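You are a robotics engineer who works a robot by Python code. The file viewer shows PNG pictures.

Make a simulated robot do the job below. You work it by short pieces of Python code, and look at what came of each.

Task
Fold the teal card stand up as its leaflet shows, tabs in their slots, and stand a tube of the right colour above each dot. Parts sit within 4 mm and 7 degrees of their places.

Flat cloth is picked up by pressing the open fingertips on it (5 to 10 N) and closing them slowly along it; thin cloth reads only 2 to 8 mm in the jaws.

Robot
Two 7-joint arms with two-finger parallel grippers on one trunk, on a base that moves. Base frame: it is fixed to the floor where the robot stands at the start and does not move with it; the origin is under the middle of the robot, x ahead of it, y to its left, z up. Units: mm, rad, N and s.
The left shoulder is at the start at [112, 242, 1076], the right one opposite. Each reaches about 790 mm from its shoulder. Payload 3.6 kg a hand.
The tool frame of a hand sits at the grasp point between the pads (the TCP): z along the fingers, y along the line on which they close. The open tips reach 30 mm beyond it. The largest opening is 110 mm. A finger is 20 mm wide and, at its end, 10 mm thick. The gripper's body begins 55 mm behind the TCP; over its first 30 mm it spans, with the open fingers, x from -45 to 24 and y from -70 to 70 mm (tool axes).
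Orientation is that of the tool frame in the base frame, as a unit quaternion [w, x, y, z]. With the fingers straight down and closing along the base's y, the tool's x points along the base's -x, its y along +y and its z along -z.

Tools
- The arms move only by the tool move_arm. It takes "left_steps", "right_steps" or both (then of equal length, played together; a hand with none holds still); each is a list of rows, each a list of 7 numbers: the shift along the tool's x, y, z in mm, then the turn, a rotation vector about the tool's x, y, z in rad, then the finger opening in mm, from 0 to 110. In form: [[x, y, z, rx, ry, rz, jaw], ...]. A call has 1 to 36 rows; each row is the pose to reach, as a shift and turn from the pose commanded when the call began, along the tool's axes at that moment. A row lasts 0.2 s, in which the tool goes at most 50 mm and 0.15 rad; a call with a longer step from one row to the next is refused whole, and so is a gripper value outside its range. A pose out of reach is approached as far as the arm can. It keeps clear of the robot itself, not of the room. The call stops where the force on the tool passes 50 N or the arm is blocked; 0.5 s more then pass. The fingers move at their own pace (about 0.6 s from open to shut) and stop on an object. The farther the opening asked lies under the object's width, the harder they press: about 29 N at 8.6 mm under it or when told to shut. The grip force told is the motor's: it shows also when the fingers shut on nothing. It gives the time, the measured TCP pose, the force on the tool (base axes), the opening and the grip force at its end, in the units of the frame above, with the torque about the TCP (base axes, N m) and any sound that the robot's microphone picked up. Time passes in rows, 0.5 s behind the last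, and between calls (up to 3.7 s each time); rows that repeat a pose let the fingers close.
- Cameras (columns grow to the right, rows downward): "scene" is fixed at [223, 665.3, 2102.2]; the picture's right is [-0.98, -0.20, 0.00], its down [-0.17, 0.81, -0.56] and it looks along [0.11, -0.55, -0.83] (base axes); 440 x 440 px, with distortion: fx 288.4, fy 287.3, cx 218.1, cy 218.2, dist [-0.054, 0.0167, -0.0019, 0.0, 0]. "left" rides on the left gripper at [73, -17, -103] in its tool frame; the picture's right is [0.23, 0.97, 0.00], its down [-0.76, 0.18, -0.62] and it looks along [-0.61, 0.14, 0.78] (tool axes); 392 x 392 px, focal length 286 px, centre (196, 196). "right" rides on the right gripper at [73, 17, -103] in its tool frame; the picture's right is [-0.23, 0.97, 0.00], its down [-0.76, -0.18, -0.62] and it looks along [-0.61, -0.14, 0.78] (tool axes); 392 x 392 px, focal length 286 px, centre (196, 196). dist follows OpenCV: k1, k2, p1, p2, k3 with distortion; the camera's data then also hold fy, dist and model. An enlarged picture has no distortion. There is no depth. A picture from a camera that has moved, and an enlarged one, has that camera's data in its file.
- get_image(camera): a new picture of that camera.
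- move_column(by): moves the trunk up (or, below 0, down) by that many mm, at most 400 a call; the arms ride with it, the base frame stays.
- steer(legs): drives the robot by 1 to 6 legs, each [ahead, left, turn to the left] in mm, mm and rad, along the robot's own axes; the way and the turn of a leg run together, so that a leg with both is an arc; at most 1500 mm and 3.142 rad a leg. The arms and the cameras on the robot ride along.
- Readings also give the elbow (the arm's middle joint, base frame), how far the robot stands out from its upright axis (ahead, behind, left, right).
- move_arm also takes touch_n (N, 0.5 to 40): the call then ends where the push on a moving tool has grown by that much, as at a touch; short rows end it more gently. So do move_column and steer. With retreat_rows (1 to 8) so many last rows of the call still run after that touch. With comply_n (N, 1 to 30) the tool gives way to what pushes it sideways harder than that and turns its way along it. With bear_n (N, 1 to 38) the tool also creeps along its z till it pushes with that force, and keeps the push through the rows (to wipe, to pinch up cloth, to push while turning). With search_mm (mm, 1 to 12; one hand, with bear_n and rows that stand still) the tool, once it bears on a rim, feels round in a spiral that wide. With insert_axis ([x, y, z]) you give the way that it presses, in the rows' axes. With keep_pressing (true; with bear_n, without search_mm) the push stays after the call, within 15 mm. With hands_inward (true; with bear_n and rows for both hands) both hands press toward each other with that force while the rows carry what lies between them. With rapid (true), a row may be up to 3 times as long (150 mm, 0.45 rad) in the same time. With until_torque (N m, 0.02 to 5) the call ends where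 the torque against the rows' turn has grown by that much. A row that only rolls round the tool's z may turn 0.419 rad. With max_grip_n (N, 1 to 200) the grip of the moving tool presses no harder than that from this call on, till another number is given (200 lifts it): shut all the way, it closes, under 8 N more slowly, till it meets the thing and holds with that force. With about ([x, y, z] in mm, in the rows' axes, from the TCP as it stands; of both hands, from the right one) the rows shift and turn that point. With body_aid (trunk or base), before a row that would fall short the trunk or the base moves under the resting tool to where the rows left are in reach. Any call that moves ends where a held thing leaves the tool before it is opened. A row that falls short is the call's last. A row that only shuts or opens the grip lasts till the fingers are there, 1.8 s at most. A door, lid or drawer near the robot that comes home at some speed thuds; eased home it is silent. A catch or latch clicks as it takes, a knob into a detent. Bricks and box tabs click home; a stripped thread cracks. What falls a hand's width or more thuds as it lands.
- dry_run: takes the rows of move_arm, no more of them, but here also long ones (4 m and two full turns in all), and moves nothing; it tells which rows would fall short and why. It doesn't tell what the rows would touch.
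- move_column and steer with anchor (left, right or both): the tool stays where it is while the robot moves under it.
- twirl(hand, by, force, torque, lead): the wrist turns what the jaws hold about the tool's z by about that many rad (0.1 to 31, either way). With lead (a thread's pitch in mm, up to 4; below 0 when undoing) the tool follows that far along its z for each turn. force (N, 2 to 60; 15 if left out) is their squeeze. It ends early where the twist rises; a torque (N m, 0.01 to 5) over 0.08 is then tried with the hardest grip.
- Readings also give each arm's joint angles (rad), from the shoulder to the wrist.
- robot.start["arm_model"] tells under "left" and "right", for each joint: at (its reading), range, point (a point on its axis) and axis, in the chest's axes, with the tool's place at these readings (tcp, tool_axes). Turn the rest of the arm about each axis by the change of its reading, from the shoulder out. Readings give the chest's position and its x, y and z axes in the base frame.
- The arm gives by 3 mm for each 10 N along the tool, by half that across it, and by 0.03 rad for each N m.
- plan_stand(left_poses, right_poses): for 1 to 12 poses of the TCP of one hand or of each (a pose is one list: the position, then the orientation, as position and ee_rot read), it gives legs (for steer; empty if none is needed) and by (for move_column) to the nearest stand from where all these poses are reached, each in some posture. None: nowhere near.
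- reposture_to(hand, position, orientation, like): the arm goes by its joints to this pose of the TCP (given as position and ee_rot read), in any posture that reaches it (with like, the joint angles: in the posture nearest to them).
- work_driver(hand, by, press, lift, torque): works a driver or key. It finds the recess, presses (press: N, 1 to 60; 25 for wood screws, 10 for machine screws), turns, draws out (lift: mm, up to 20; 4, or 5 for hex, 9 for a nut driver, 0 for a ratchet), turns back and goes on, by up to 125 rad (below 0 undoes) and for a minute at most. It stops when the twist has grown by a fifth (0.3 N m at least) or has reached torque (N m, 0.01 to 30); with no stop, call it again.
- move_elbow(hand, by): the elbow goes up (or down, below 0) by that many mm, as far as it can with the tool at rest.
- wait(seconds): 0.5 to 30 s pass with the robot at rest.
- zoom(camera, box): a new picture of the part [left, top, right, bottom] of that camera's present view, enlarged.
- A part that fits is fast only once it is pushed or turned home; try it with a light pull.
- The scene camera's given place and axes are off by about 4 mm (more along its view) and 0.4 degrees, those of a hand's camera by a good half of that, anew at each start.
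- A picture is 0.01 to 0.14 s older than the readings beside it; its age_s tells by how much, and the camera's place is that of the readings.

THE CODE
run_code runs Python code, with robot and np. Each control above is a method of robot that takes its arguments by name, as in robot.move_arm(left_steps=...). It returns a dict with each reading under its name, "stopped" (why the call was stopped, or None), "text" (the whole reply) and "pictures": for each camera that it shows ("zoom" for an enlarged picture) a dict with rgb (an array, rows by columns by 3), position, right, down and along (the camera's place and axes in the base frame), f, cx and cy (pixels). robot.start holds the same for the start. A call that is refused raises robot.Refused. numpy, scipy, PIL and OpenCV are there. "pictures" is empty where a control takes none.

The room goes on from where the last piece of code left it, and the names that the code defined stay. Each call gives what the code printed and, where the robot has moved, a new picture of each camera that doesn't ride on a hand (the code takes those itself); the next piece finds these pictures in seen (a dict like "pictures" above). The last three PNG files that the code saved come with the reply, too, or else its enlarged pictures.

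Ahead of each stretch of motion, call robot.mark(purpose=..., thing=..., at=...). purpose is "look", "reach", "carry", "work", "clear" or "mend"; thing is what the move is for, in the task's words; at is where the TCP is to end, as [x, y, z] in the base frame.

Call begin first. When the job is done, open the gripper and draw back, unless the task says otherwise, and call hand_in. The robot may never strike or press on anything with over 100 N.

Request:
begin()

```text
The code runs in /workdir/runs/start0.
clock: 0.0
left_position: [303.3, 277.7, 1161.4]
left_ee_rot: [0.001, 0.0, 1.0, -0.001]
left_ft_force: [0.5, 0.4, 0.6]
left_wrist_torque: [0.03, -0.03, -0.01]
left_width: 110.0
left_grasp_force: 0.0
left_joint angles: [0.319, 2.168, 0.763, 2.152, -1.393, 2.22, -3.011]
left_elbow: [120.0, 486.8, 1270.3]
right_position: [349.4, -3.6, 1110.0]
right_ee_rot: [-0.001, 0.0, 1.0, 0.0]
right_ft_force: [0.7, 0.6, 0.3]
right_wrist_torque: [0.0, 0.01, -0.03]
right_width: 110.1
right_grasp_force: 0.0
right_joint angles: [2.424, 0.241, -1.398, 1.871, -1.616, 2.058, -2.119]
right_elbow: [366.8, -291.2, 1254.1]
trunk travel left (down, up): [-194.0, 569.0]
robot x, y, heading: [1.1, 1.5, 0.002]
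stands out: [437.0, 270.0, 565.0, 344.0]
chest position: [93.4, -0.7, 1080.5]
chest axes: [[0.966, 0.0, -0.2584], [0.0, 1.0, -0.0001], [0.2584, 0.0001, 0.966]]
at 0 s; pictures: scene
```

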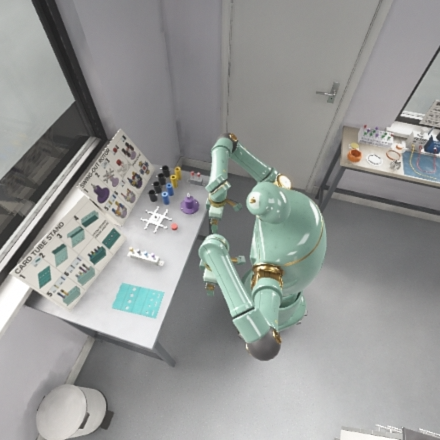

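```python
from PIL import Image
import cv2
def save(p,name,scale=1):
    im=Image.fromarray(p['rgb'])
    if scale!=1: im=im.resize((int(im.width*scale),int(im.height*scale)),Image.LANCZOS)
    im.save(name)
print(robot.start.keys())
r=robot.zoom(camera='scene',box=[0,180,140,320]); p=r['pictures']['zoom']; print({k:v for k,v in p.items() if k!='rgb'},p['rgb'].shape); save(p,'a.png',2)
r=robot.zoom(camera='scene',box=[100,265,175,340]); p=r['pictures']['zoom']; save(p,'b.png',2)
r=robot.zoom(camera='scene',box=[110,220,183,293]); p=r['pictures']['zoom']; save(p,'c.png',2)
print(r['text'])
```

```text
dict_keys(['stopped', 'text', 'clock', 'left_position', 'left_ee_rot', 'left_ft_force', 'left_wrist_torque', 'left_width', 'left_grasp_force', 'left_joint angles', 'left_elbow', 'right_position', 'right_ee_rot', 'right_ft_force', 'right_wrist_torque', 'right_width', 'right_grasp_force', 'right_joint angles', 'right_elbow', 'trunk travel left (down, up)', 'robot x, y, heading', 'stands out', 'chest position', 'chest axes', 'pictures', 'arm_model'])
{'position': array([ 223. ,  665.3, 2102.2]), 'right': array([-0.9797, -0.2002,  0.    ]), 'down': array([-0.1659,  0.8117, -0.5601]), 'along': array([ 0.1121, -0.5487, -0.8285]), 'f': 863.6, 'cx': 674.9, 'cy': 119.5, 'age_s': 0.118} (440, 440, 3)
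5.92 times; it has an f, cx and cy of its own
at 0 s; pictures: a.png, b.png, c.png
```

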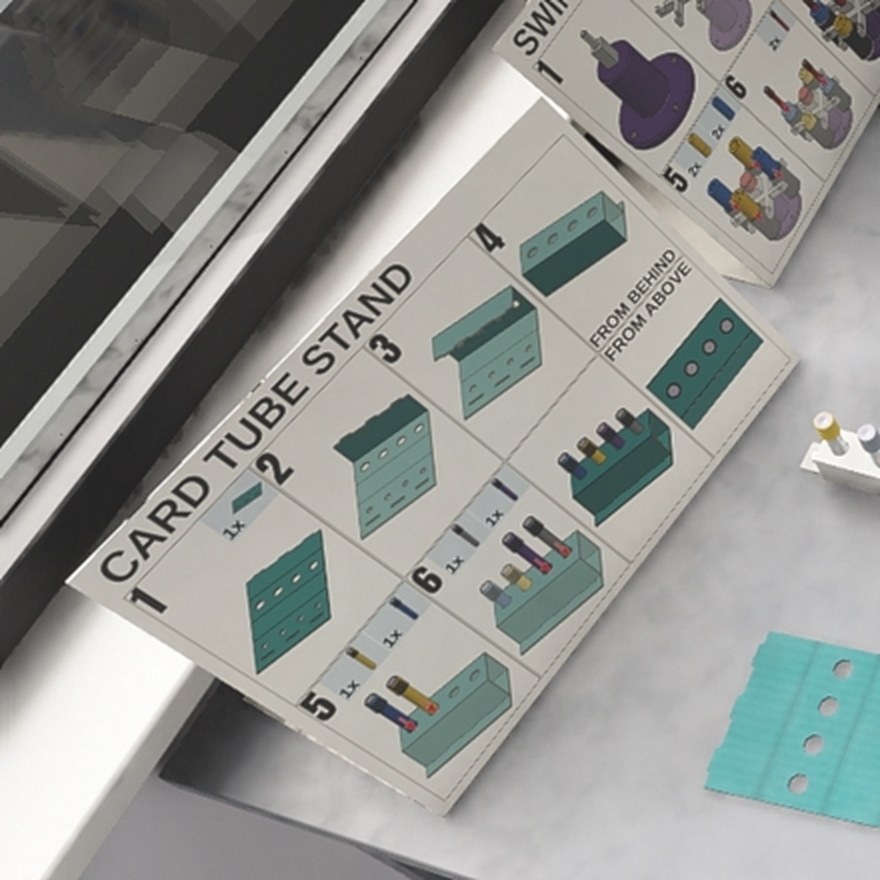

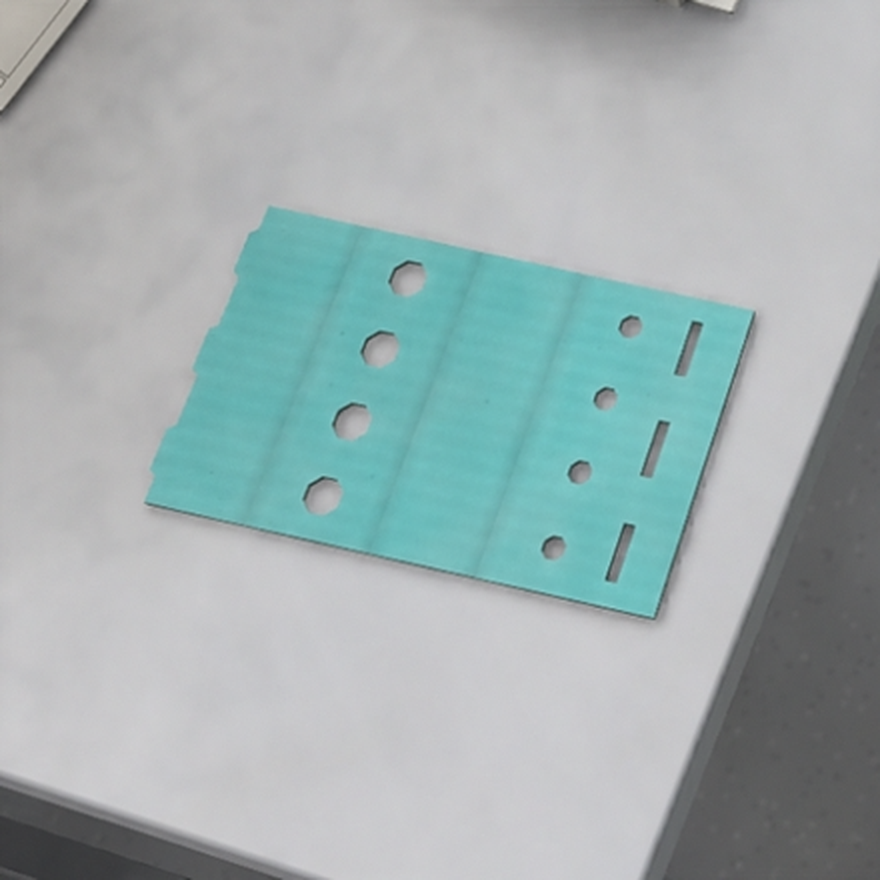

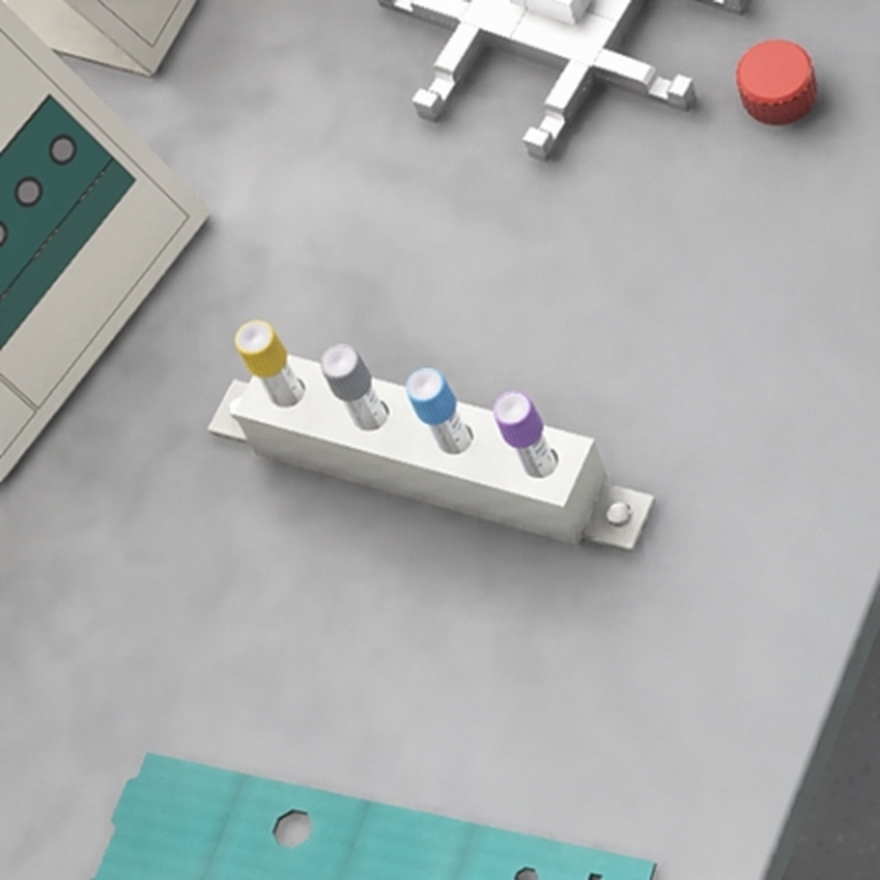

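```python
def zoom(cam,box,name=None,scale=2):
    r=robot.zoom(camera=cam,box=box); p=r['pictures']['zoom']
    if name: save(p,name,scale)
    return p
def rot_save(p,name,ang,scale=2):
    im=Image.fromarray(p['rgb']).resize((440*scale,440*scale),Image.LANCZOS).rotate(ang,Image.BICUBIC)
    im.save(name)
p=zoom('scene',[25,235,80,290]); rot_save(p,'a.png',-45)
p=zoom('scene',[58,200,113,255]); rot_save(p,'b.png',-45)
p=zoom('scene',[46,250,106,310]); rot_save(p,'c.png',-45)
```

```text
at 0 s; pictures: a.png, b.png, c.png
```

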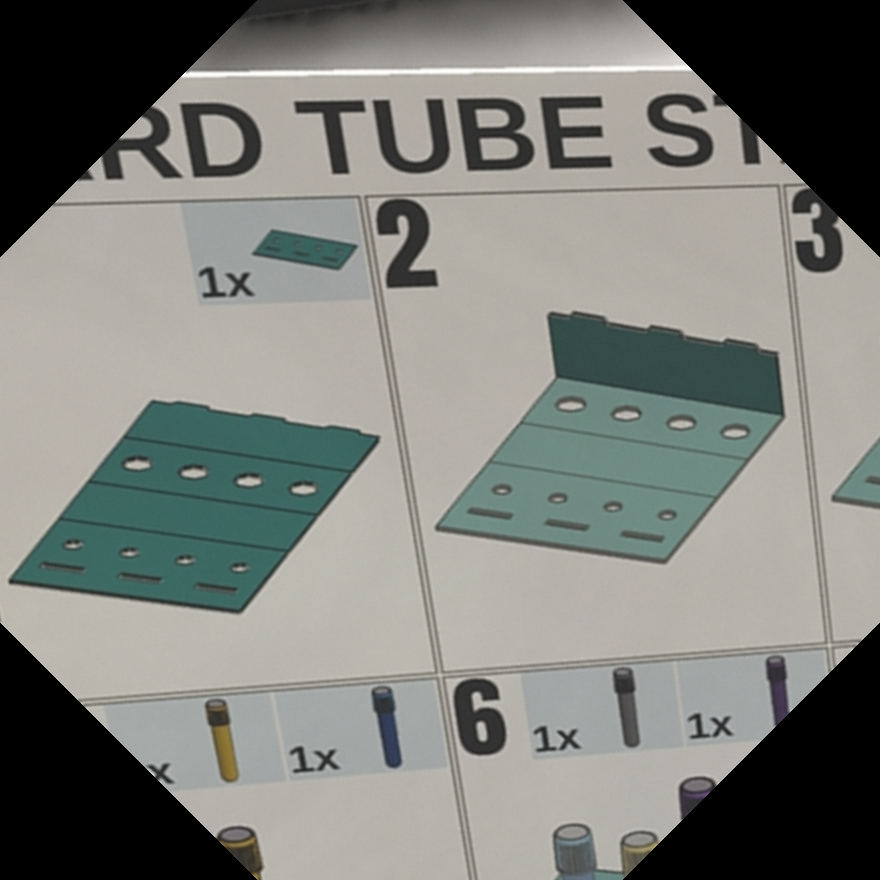

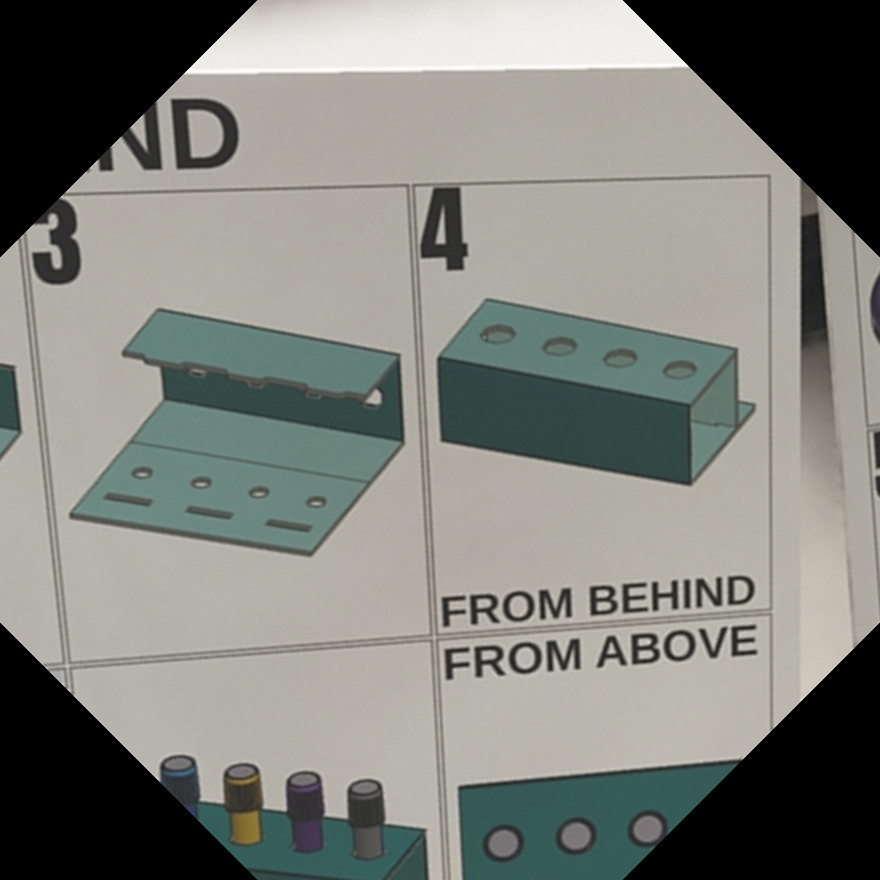

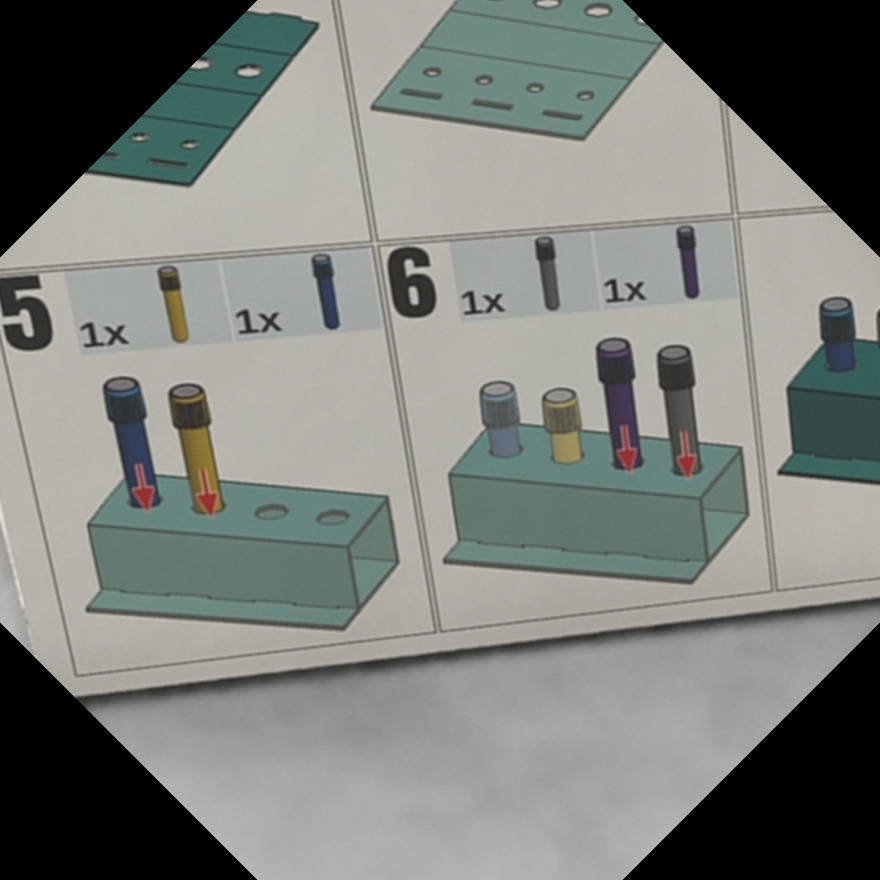

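```python
p=zoom('scene',[80,218,130,268]); rot_save(p,'a.png',-45)
pl=robot.get_image(camera='left')['pictures']['left']; save(pl,'b.png',2)
pr=robot.get_image(camera='right')['pictures']['right']; save(pr,'c.png',2)
print(robot.start['arm_model'])
```

```text
{'left': {'at': [0.3187, 2.16805, 0.76323, 2.15182, -1.39347, 2.21971, -3.00999], 'range': [[-1.15192, 2.96706], [-0.40143, 2.56563], [-2.56563, 2.56563], [0.03491, 2.51327], [-2.86234, 2.86234], [-2.86234, 2.86234], [-3.00197, 3.00197]], 'point': [[19.4, 173.5, 0.2], [19.4, 241.6, 0.2], [2.9, 319.0, 50.2], [-20.9, 488.2, 189.2], [30.8, 430.4, 246.8], [132.8, 277.8, 315.4], [147.0, 277.8, 262.3]], 'axis': [[0.0, -1.0, -0.0001], [0.9495, 0.0, 0.3139], [0.1765, -0.8268, -0.534], [0.8439, 0.4064, -0.3503], [-0.5204, 0.7788, -0.3502], [-0.0202, 0.8589, 0.5118], [-0.2588, 0.0007, 0.9659]], 'slides': [False, False, False, False, False, False, False], 'tcp': [181.9, 277.7, 131.9], 'tool_axes': [[-0.9659, -0.0008, -0.2588], [-0.0006, 1.0, -0.0009], [0.2588, -0.0007, -0.9659]]}, 'right': {'at': [2.42479, 0.24051, -1.39766, 1.87117, -1.61635, 2.05792, -2.11848], 'range': [[-1.15192, 2.96706], [-0.40143, 2.56563], [-2.56563, 2.56563], [0.03491, 2.51327], [-2.86234, 2.86234], [-2.86234, 2.86234], [-3.00197, 3.00197]], 'point': [[19.4, -173.8, 0.1], [19.4, -241.9, 0.1], [79.1, -264.2, 68.7], [219.1, -288.3, 237.1], [221.7, -195.9, 265.6], [189.3, -3.2, 277.4], [203.4, -3.2, 224.3]], 'axis': [[0.0, -1.0, -0.0001], [0.7542, 0.0001, -0.6566], [0.6377, -0.2382, 0.7325], [-0.7699, -0.1675, 0.6158], [-0.1658, 0.9843, 0.0604], [-0.5857, 0.4508, -0.6736], [0.2576, 0.0002, -0.9663]], 'slides': [False, False, False, False, False, False, False], 'tcp': [238.2, -3.1, 93.8], 'tool_axes': [[-0.9663, -0.0003, -0.2576], [-0.0003, 1.0, 0.0002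], [0.2576, 0.0002, -0.9663]]}}
at 0 s; pictures: a.png, b.png, c.png
```

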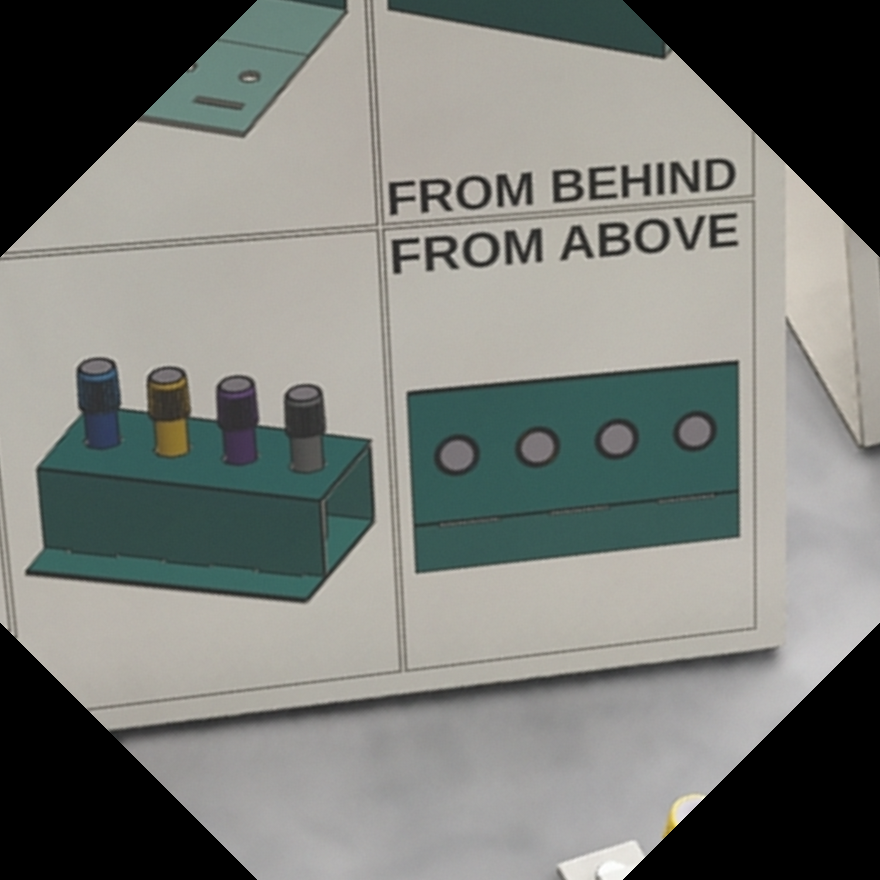

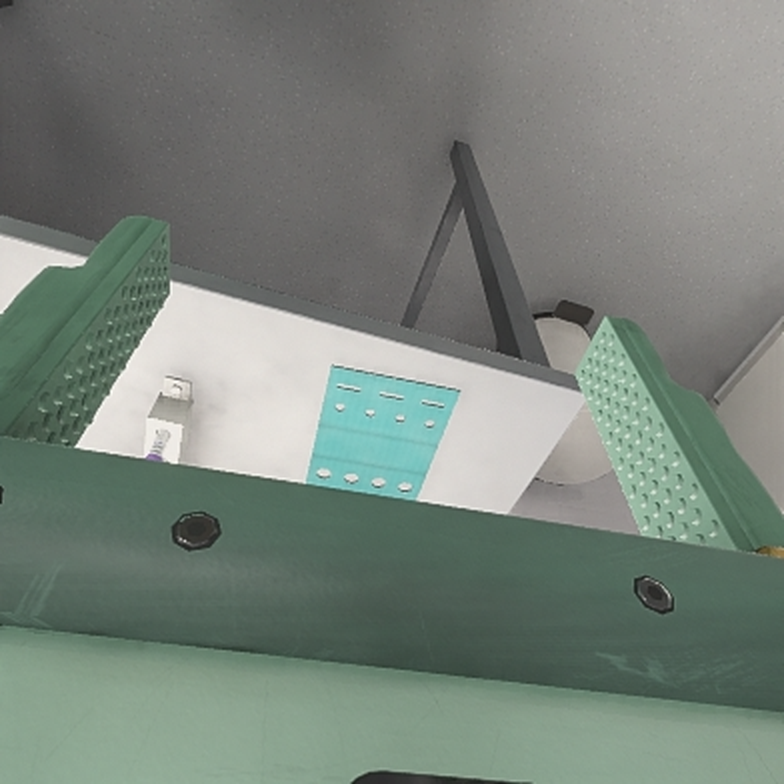

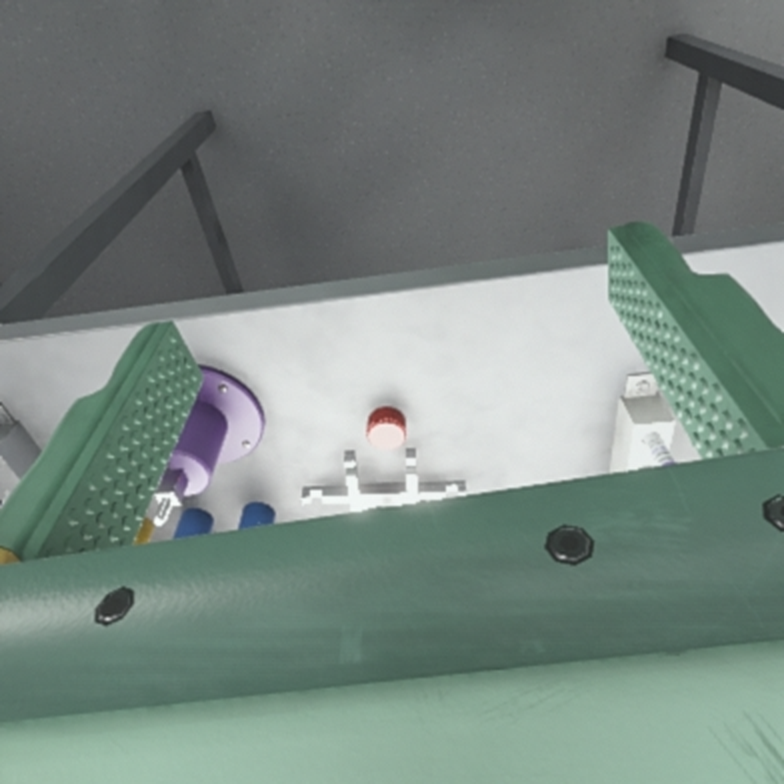

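```python
zl=zoom('left',[148,170,238,260],'a.png',2.25)
print({k:v for k,v in zl.items() if k!='rgb'},zl['rgb'].shape)
zs=zoom('scene',[106,270,170,334],'b.png',2)
print({k:v for k,v in zs.items() if k!='rgb'})
zl2=zoom('left',[55,175,121,241],'c.png',2.25)
```

```text
{'position': array([ 231.2,  260.3, 1263.7]), 'right': array([-2.271e-01,  9.739e-01, -5.000e-04]), 'down': array([0.7625, 0.1781, 0.622 ]), 'along': array([ 0.6058,  0.1409, -0.7831]), 'f': 1246.6, 'cx': 209.1, 'cy': 113.2, 'age_s': 0.11} (392, 392, 3)
{'position': array([ 223. ,  665.3, 2102.2]), 'right': array([-0.9797, -0.2002,  0.    ]), 'down': array([-0.1659,  0.8117, -0.5601]), 'along': array([ 0.1121, -0.5487, -0.8285]), 'f': 1915.8, 'cx': 759.1, 'cy': -346.8, 'age_s': 0.118}
at 0 s; pictures: a.png, b.png, c.png
```

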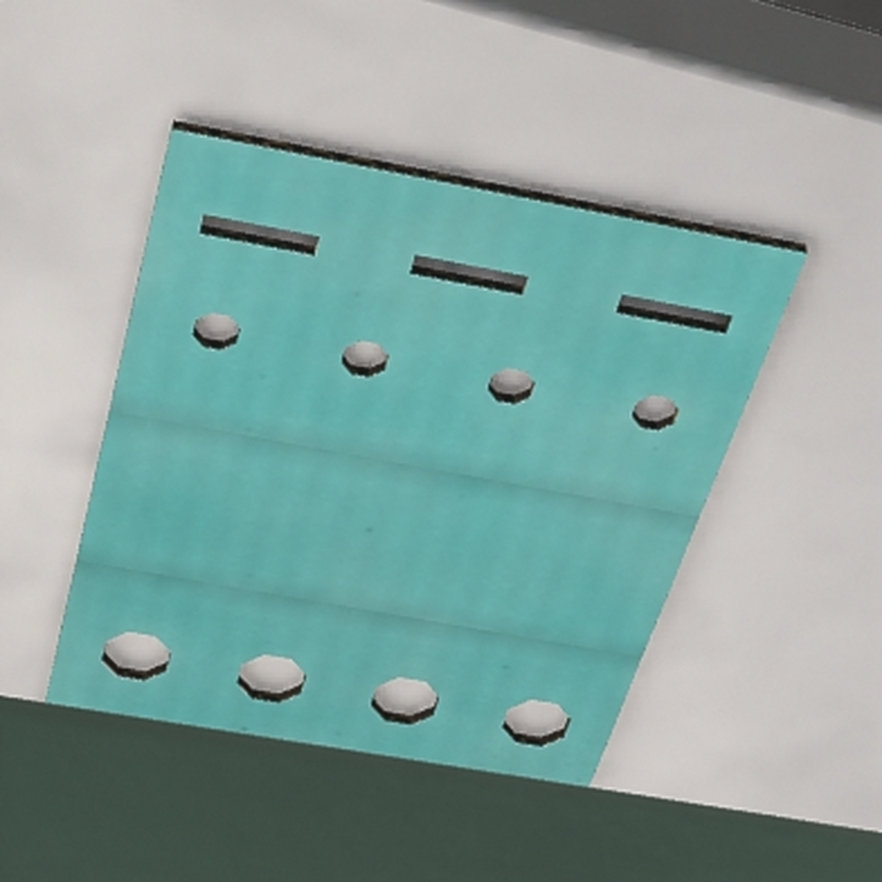

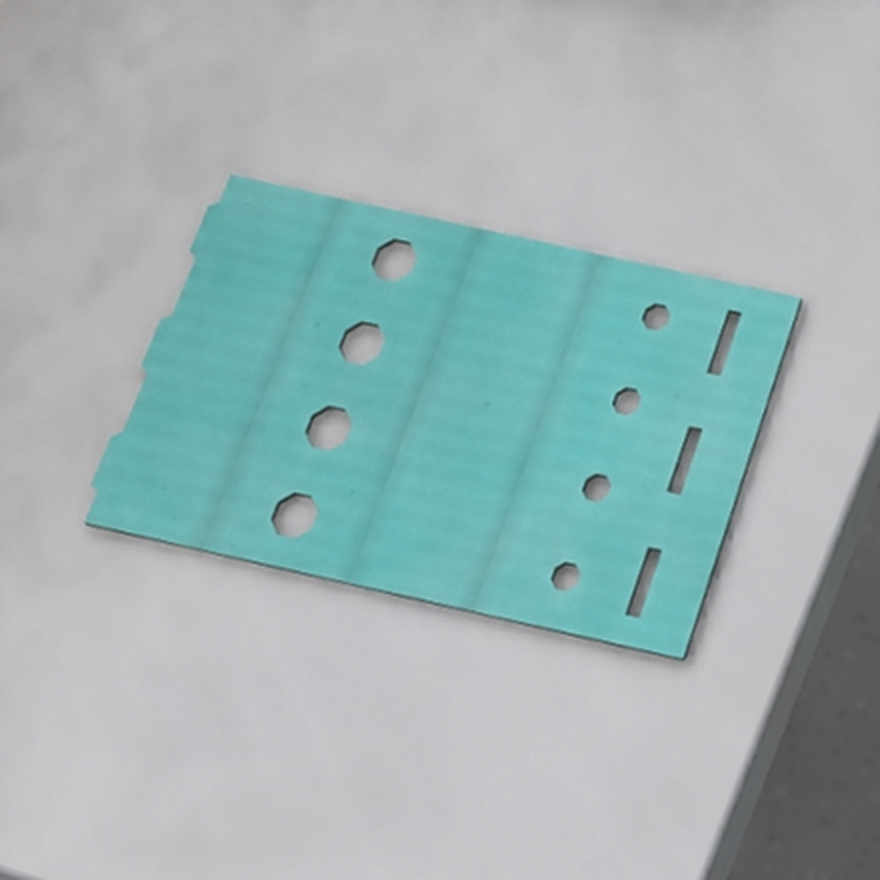

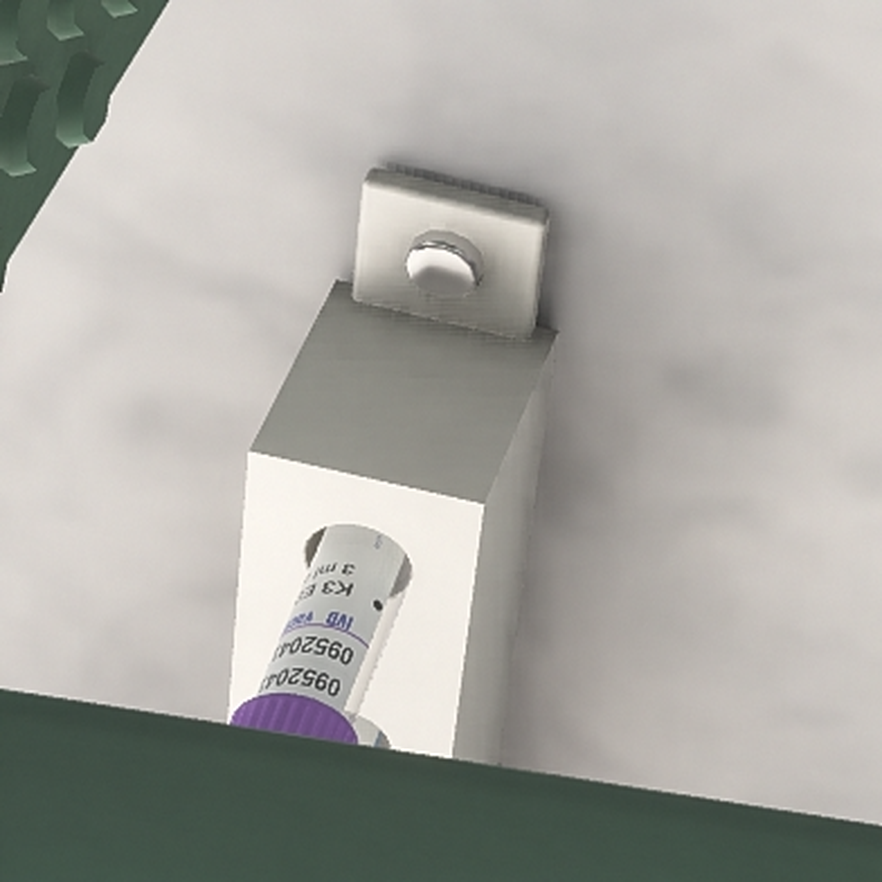

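```python
np.set_printoptions(precision=2,suppress=True,linewidth=160)
def ray(p,u,v,s=1):
    # u,v in image scaled by s (pixel-edge coords)
    u=u/s; v=v/s
    d=p['along']+p['right']*(u-p['cx'])/p['f']+p['down']*(v-p['cy'])/p['f']
    return np.array(p['position'],float), d/np.linalg.norm(d)
def tri(*rays):
    A=np.zeros((3,3));b=np.zeros(3)
    for o,d in rays:
        M=np.eye(3)-np.outer(d,d);A+=M;b+=M@o
    x=np.linalg.solve(A,b)
    return x,[round(float(np.linalg.norm(np.cross(x-o,d))),2) for o,d in rays]
def onz(r,z):
    o,d=r; return o+d*(z-o[2])/d[2]
def proj(p,X,s=1):
    d=np.array(X,float)-p['position']
    return np.array([p['cx']+p['f']*(d@p['right'])/(d@p['along']),p['cy']+p['f']*(d@p['down'])/(d@p['along'])])*s
pairs={'cR':((173,129),(801,297)),'cL':((806,253),(684,657)),
's1':((216,331),(656,316)),'s2':((365,358),(626,401)),'s3':((511,385),(596,488)),'s4':((655,412),(566,577)),
'h1':((136,656),(393,259)),'h2':((272,678),(361,343)),'h3':((405,701),(328,428)),'h4':((537,723),(294,515))}
for k,(a,b) in pairs.items():
    print(k,*tri(ray(zl,*a,2.25),ray(zs,*b,2)))
```

```text
cR [551.09 274.11 831.27] [2.7, 2.7]
cL [548.88 398.09 838.05] [3.8, 3.8]
s1 [596.98 290.72 833.13] [2.48, 2.48]
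s2 [596.78 321.02 834.02] [2.82, 2.82]
s3 [596.34 351.12 835.24] [3.02, 3.02]
s4 [595.61 381.06 836.87] [3.17, 3.17]
h1 [691.45 289.81 834.76] [1.98, 1.98]
h2 [690.91 320.09 835.61] [2.21, 2.21]
h3 [690.43 350.05 836.85] [2.42, 2.42]
h4 [689.97 379.96 837.93] [2.77, 2.77]
at 0 s; pictures: none, as the robot has not moved
```

```python
def ortho(p,x0,x1,y0,y1,z,res=4,grid=10,name=None):
    # view from above: up=+x, left=+y
    H=int((x1-x0)*res);W=int((y1-y0)*res)
    xs=x1-(np.arange(H)+.5)/res; ys=y1-(np.arange(W)+.5)/res
    X,Y=np.meshgrid(xs,ys,indexing='ij')
    D=np.stack([X,Y,np.full_like(X,z)],-1)-p['position']
    w=D@p['along']
    u=p['cx']+p['f']*(D@p['right'])/w-0.5; v=p['cy']+p['f']*(D@p['down'])/w-0.5
    im=cv2.remap(p['rgb'],u.astype('f4'),v.astype('f4'),cv2.INTER_CUBIC)
    im=np.ascontiguousarray(im)
    if grid:
        for x in np.arange(np.ceil(x0/grid)*grid,x1,grid):
            r=int((x1-x)*res); cv2.line(im,(0,r),(12,r),(255,0,0),1); cv2.putText(im,str(int(x)),(14,r+4),0,0.35,(255,0,0),1)
        for y in np.arange(np.ceil(y0/grid)*grid,y1,grid):
            c=int((y1-y)*res); cv2.line(im,(c,0),(c,12),(255,0,0),1); cv2.putText(im,str(int(y)),(c-10,24),0,0.35,(255,0,0),1)
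            for x in np.arange(np.ceil(x0/grid)*grid,x1,grid):
                cv2.circle(im,(c,int((x1-x)*res)),0,(255,0,0),2)
    if name: Image.fromarray(im).save(name)
    return im
ortho(zs,520,790,250,420,835,name='a.png')
ortho(zl,520,790,250,420,835,name='b.png')
zt=zoom('scene',[20,150,220,370],None)
ortho(zt,450,1100,-100,620,832,res=1.3,grid=50,name='c.png');
```

```text
at 0 s; pictures: a.png, b.png, c.png
```

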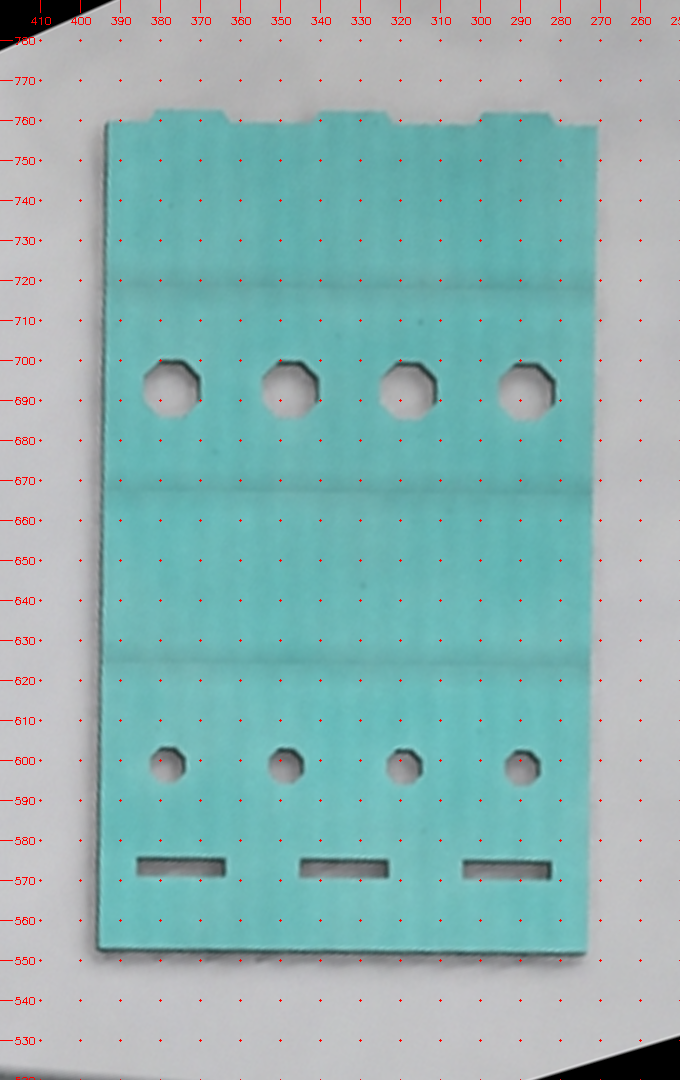

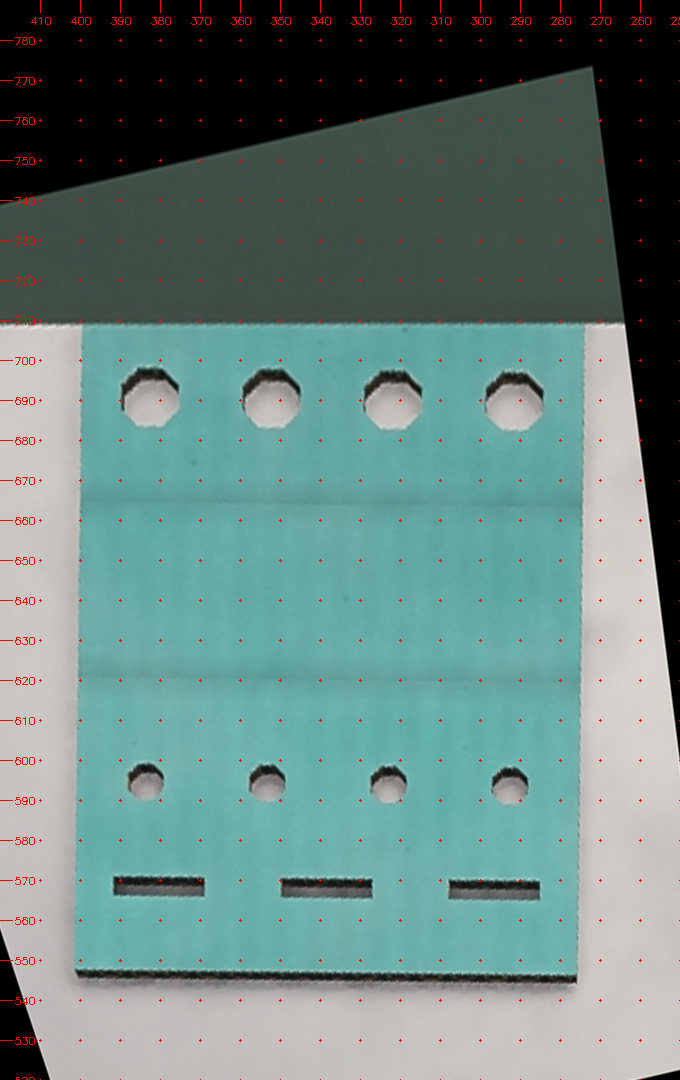

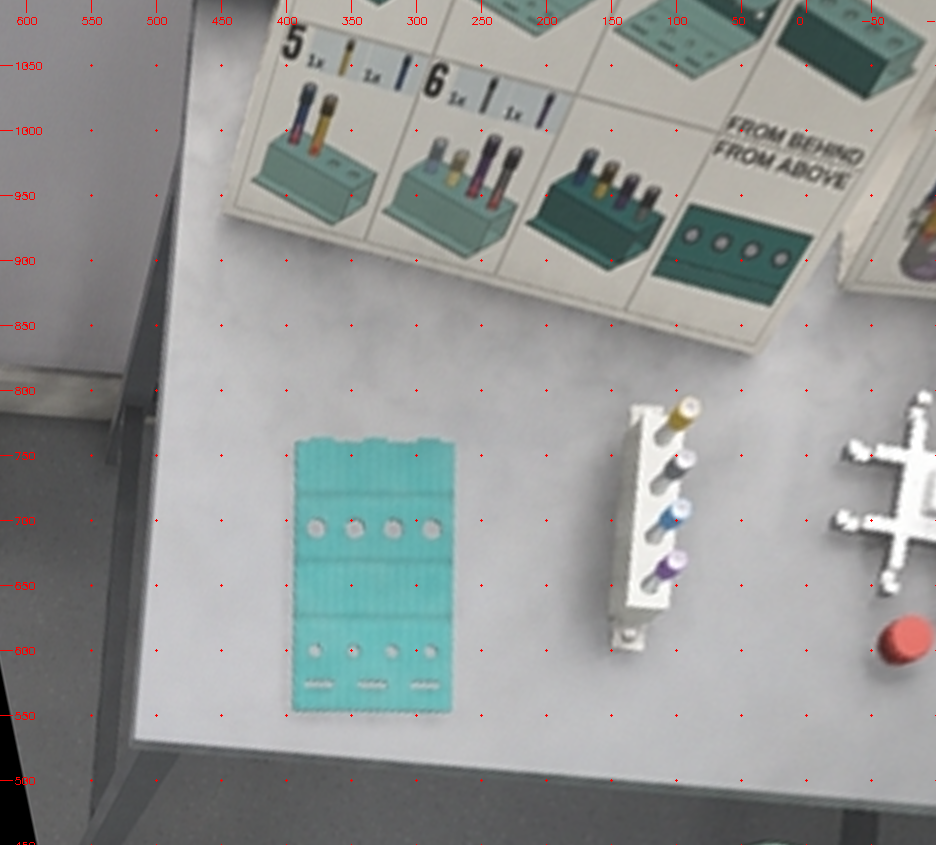

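```python
zoom('scene',[108,288,140,320],'a.png',2)
zoom('scene',[180,120,340,370],'b.png',2)
zoom('scene',[185,235,255,305],'c.png',2);
```

```text
at 0 s; pictures: a.png, b.png, c.png
```

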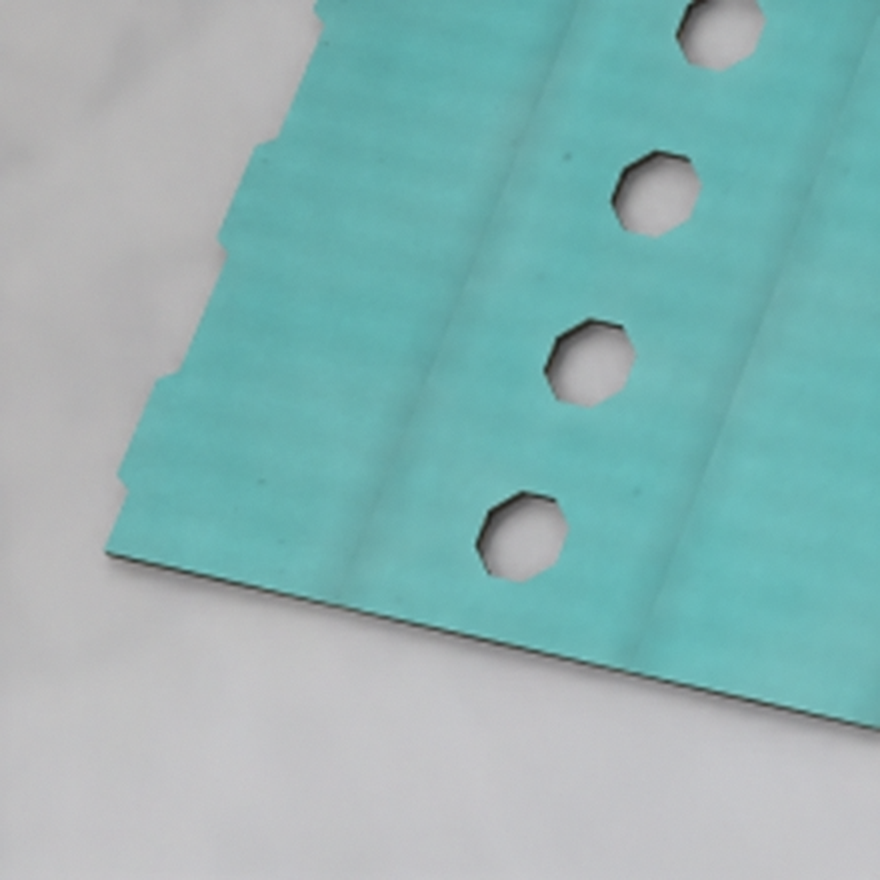

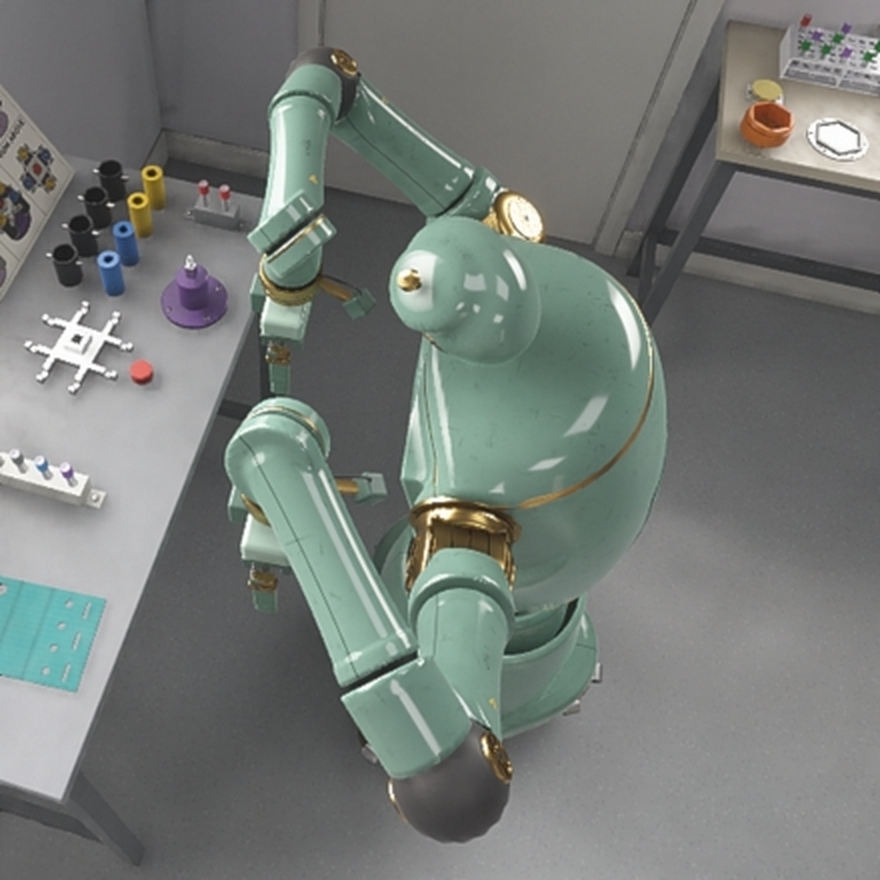

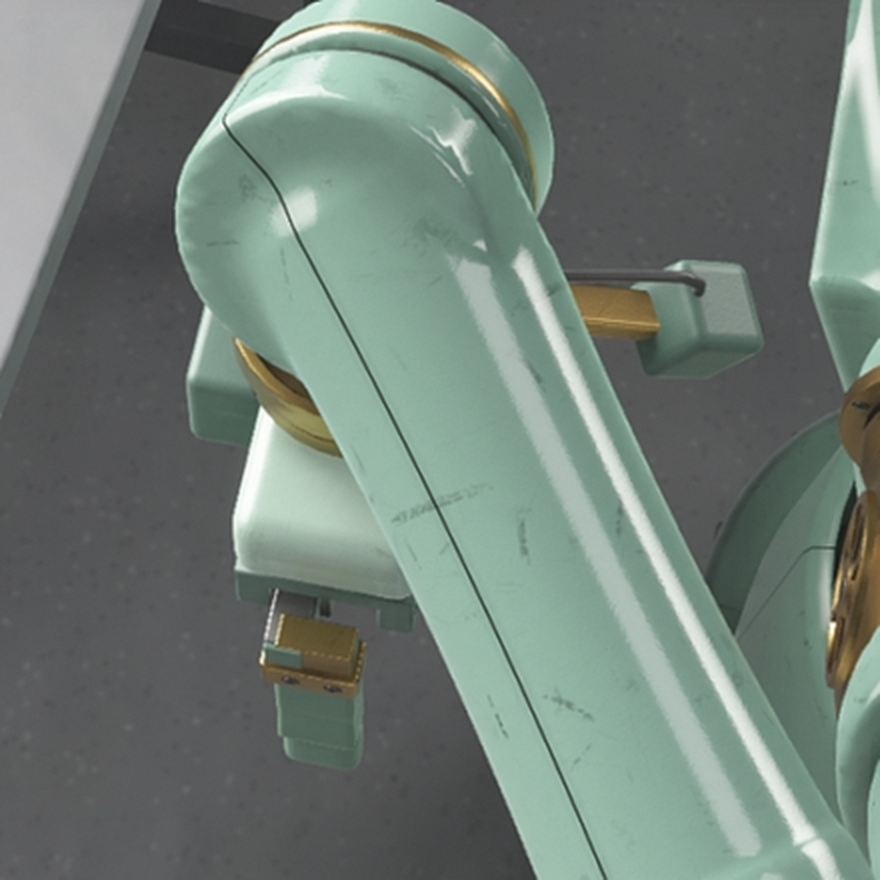

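```python
f1=zoom('left',[0,95,135,230],'a.png',2)
f2=zoom('left',[262,150,392,280],'b.png',2)
zoom('scene',[195,175,255,235],'c.png',2);
```

```text
at 0 s; pictures: a.png, b.png, c.png
```

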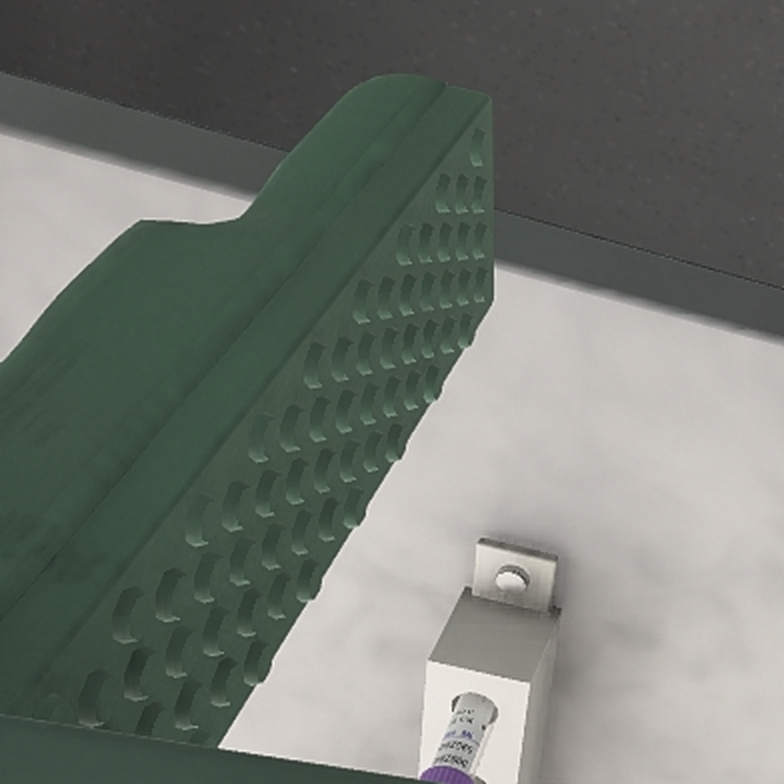

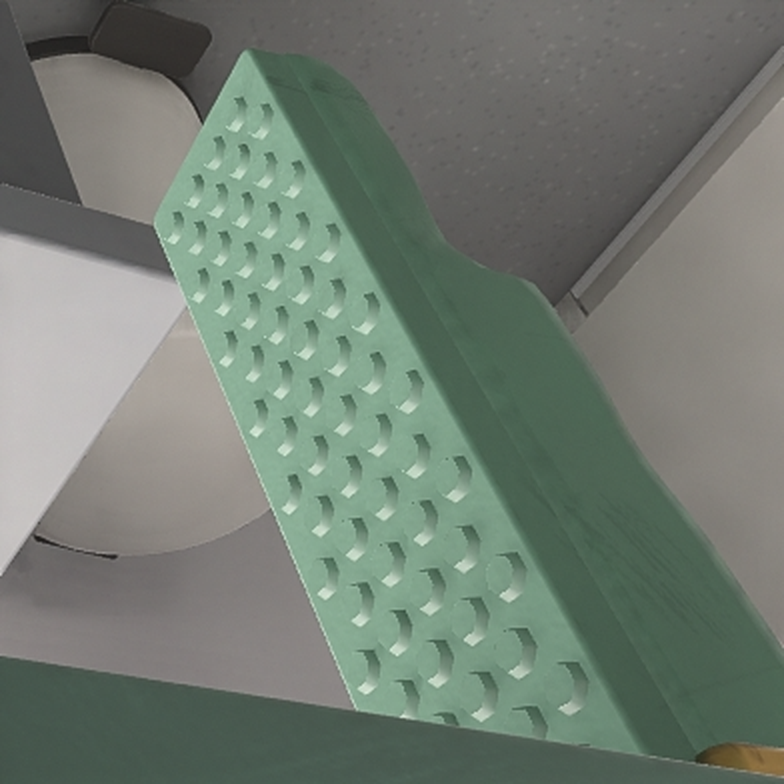

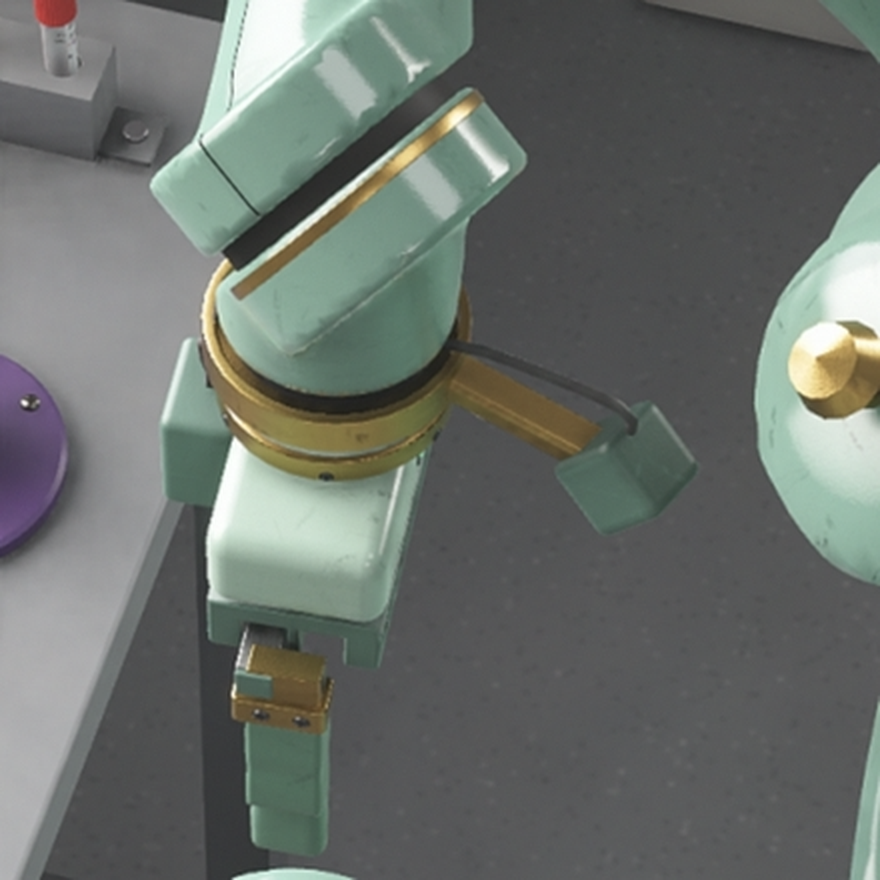

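```python
from scipy.spatial.transform import Rotation as Rot, Slerp
from scipy.optimize import least_squares
def q2R(q): return Rot.from_quat([q[1],q[2],q[3],q[0]]).as_matrix()
def R2q(R):
    q=Rot.from_matrix(R).as_quat(); return [q[3],q[0],q[1],q[2]]
S=robot.start
def to_tool(p,st,h):
    R=q2R(st[h+'_ee_rot']);t=np.array(st[h+'_position'])
    q=dict(p); q['position']=R.T@(p['position']-t)
    for k in('right','down','along'): q[k]=R.T@p[k]
    return q
t1=to_tool(f1,S,'left');t2=to_tool(f2,S,'left')
print({k:t1[k] for k in('position','right','down','along')})
def onplane(r,ax,val):
    o,d=r; return o+d*(val-o[ax])/d[ax]
for uv in[(491,95),(494,298),(218,745),(0,706)]: print(onplane(ray(t1,*uv,2),1,-55))
for uv in[(248,49),(154,222),(358,710),(640,750)]: print(onplane(ray(t2,*uv,2),1,55))
print('profile')
for uv in[(446,84),(400,74),(360,85),(300,140),(243,217),(140,222),(60,295),(0,362)]: print(onplane(ray(t1,*uv,2),0,10))
AM=S['arm_model']
def fk(h,q,full=False):
    m=AM[h];R=np.eye(3);t=np.zeros(3);pts=[]
    for i in range(7):
        a=np.array(m['axis'][i]);a=a/np.linalg.norm(a);p=np.array(m['point'][i])
        pts.append(R@p+t)
        Ri=Rot.from_rotvec(a*(q[i]-m['at'][i])).as_matrix()
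        t=R@(p-Ri@p)+t;R=R@Ri
    T=np.array(m['tool_axes'])
    if full: return R@np.array(m['tcp'])+t,R@T,pts
    return R@np.array(m['tcp'])+t,R@T
C=np.array(S['chest axes']).T;c=np.array(S['chest position'])
for h in('left','right'):
    p,R,pts=fk(h,S[h+'_joint angles'],True); print(h,C@p+c,S[h+'_position']);print(C@R);print(C@R.T);print([C@x+c for x in pts])
```

```text
{'position': array([  71.9 ,  -17.6 , -102.41]), 'right': array([ 0.23,  0.97, -0.  ]), 'down': array([-0.76,  0.18, -0.62]), 'along': array([-0.6 ,  0.14,  0.78])}
[ 11.5  -55.    22.88]
[ -6.88 -55.    23.22]
[ -7.14 -55.   -30.94]
[ 12.37 -55.   -48.28]
[ 9.1  55.   27.54]
[-10.25  55.    27.72]
[-10.52  55.   -28.11]
[  8.62  55.   -45.1 ]
profile
[ 10.   -59.48  26.25]
[ 10.   -63.03  26.29]
[ 10.   -64.9   22.94]
[ 10.   -65.35  12.3 ]
[ 10.   -64.45   0.22]
[ 10.   -69.57  -2.9 ]
[ 10.   -69.75 -12.79]
[ 10.   -69.3  -20.46]
left [ 303.04  276.99 1160.86] [303.3, 277.7, 1161.4]
[[-0.87 -0.   -0.5 ]
 [ 0.    1.   -0.  ]
 [ 0.5  -0.   -0.87]]
[[-1.  0.  0.]
 [ 0.  1. -0.]
 [-0. -0. -1.]]
[array([ 112.19,  172.8 , 1075.66]), array([ 112.19,  240.9 , 1075.66]), array([ 109.16,  318.31, 1128.21]), array([ 122.05,  487.53, 1268.61]), array([ 186.87,  429.74, 1310.89]), array([ 303.13,  277.14, 1350.81]), array([ 303.1 ,  277.13, 1295.85])]
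right [ 347.87   -3.93 1109.38] [349.4, -3.6, 1110.0]
[[-0.87 -0.   -0.5 ]
 [-0.    1.    0.  ]
 [ 0.5   0.   -0.87]]
[[-1. -0.  0.]
 [-0.  1.  0.]
 [-0.  0. -1.]]
[array([ 112.17, -174.5 , 1075.6 ]), array([ 112.17, -242.6 , 1075.61]), array([ 187.59, -264.94, 1126.39]), array([ 366.44, -289.13, 1252.73]), array([ 376.41, -196.73, 1279.58]), array([ 348.32,   -4.01, 1299.38]), array([ 348.15,   -4.02, 1244.44])]
at 0 s; pictures: none, as the robot has not moved
```

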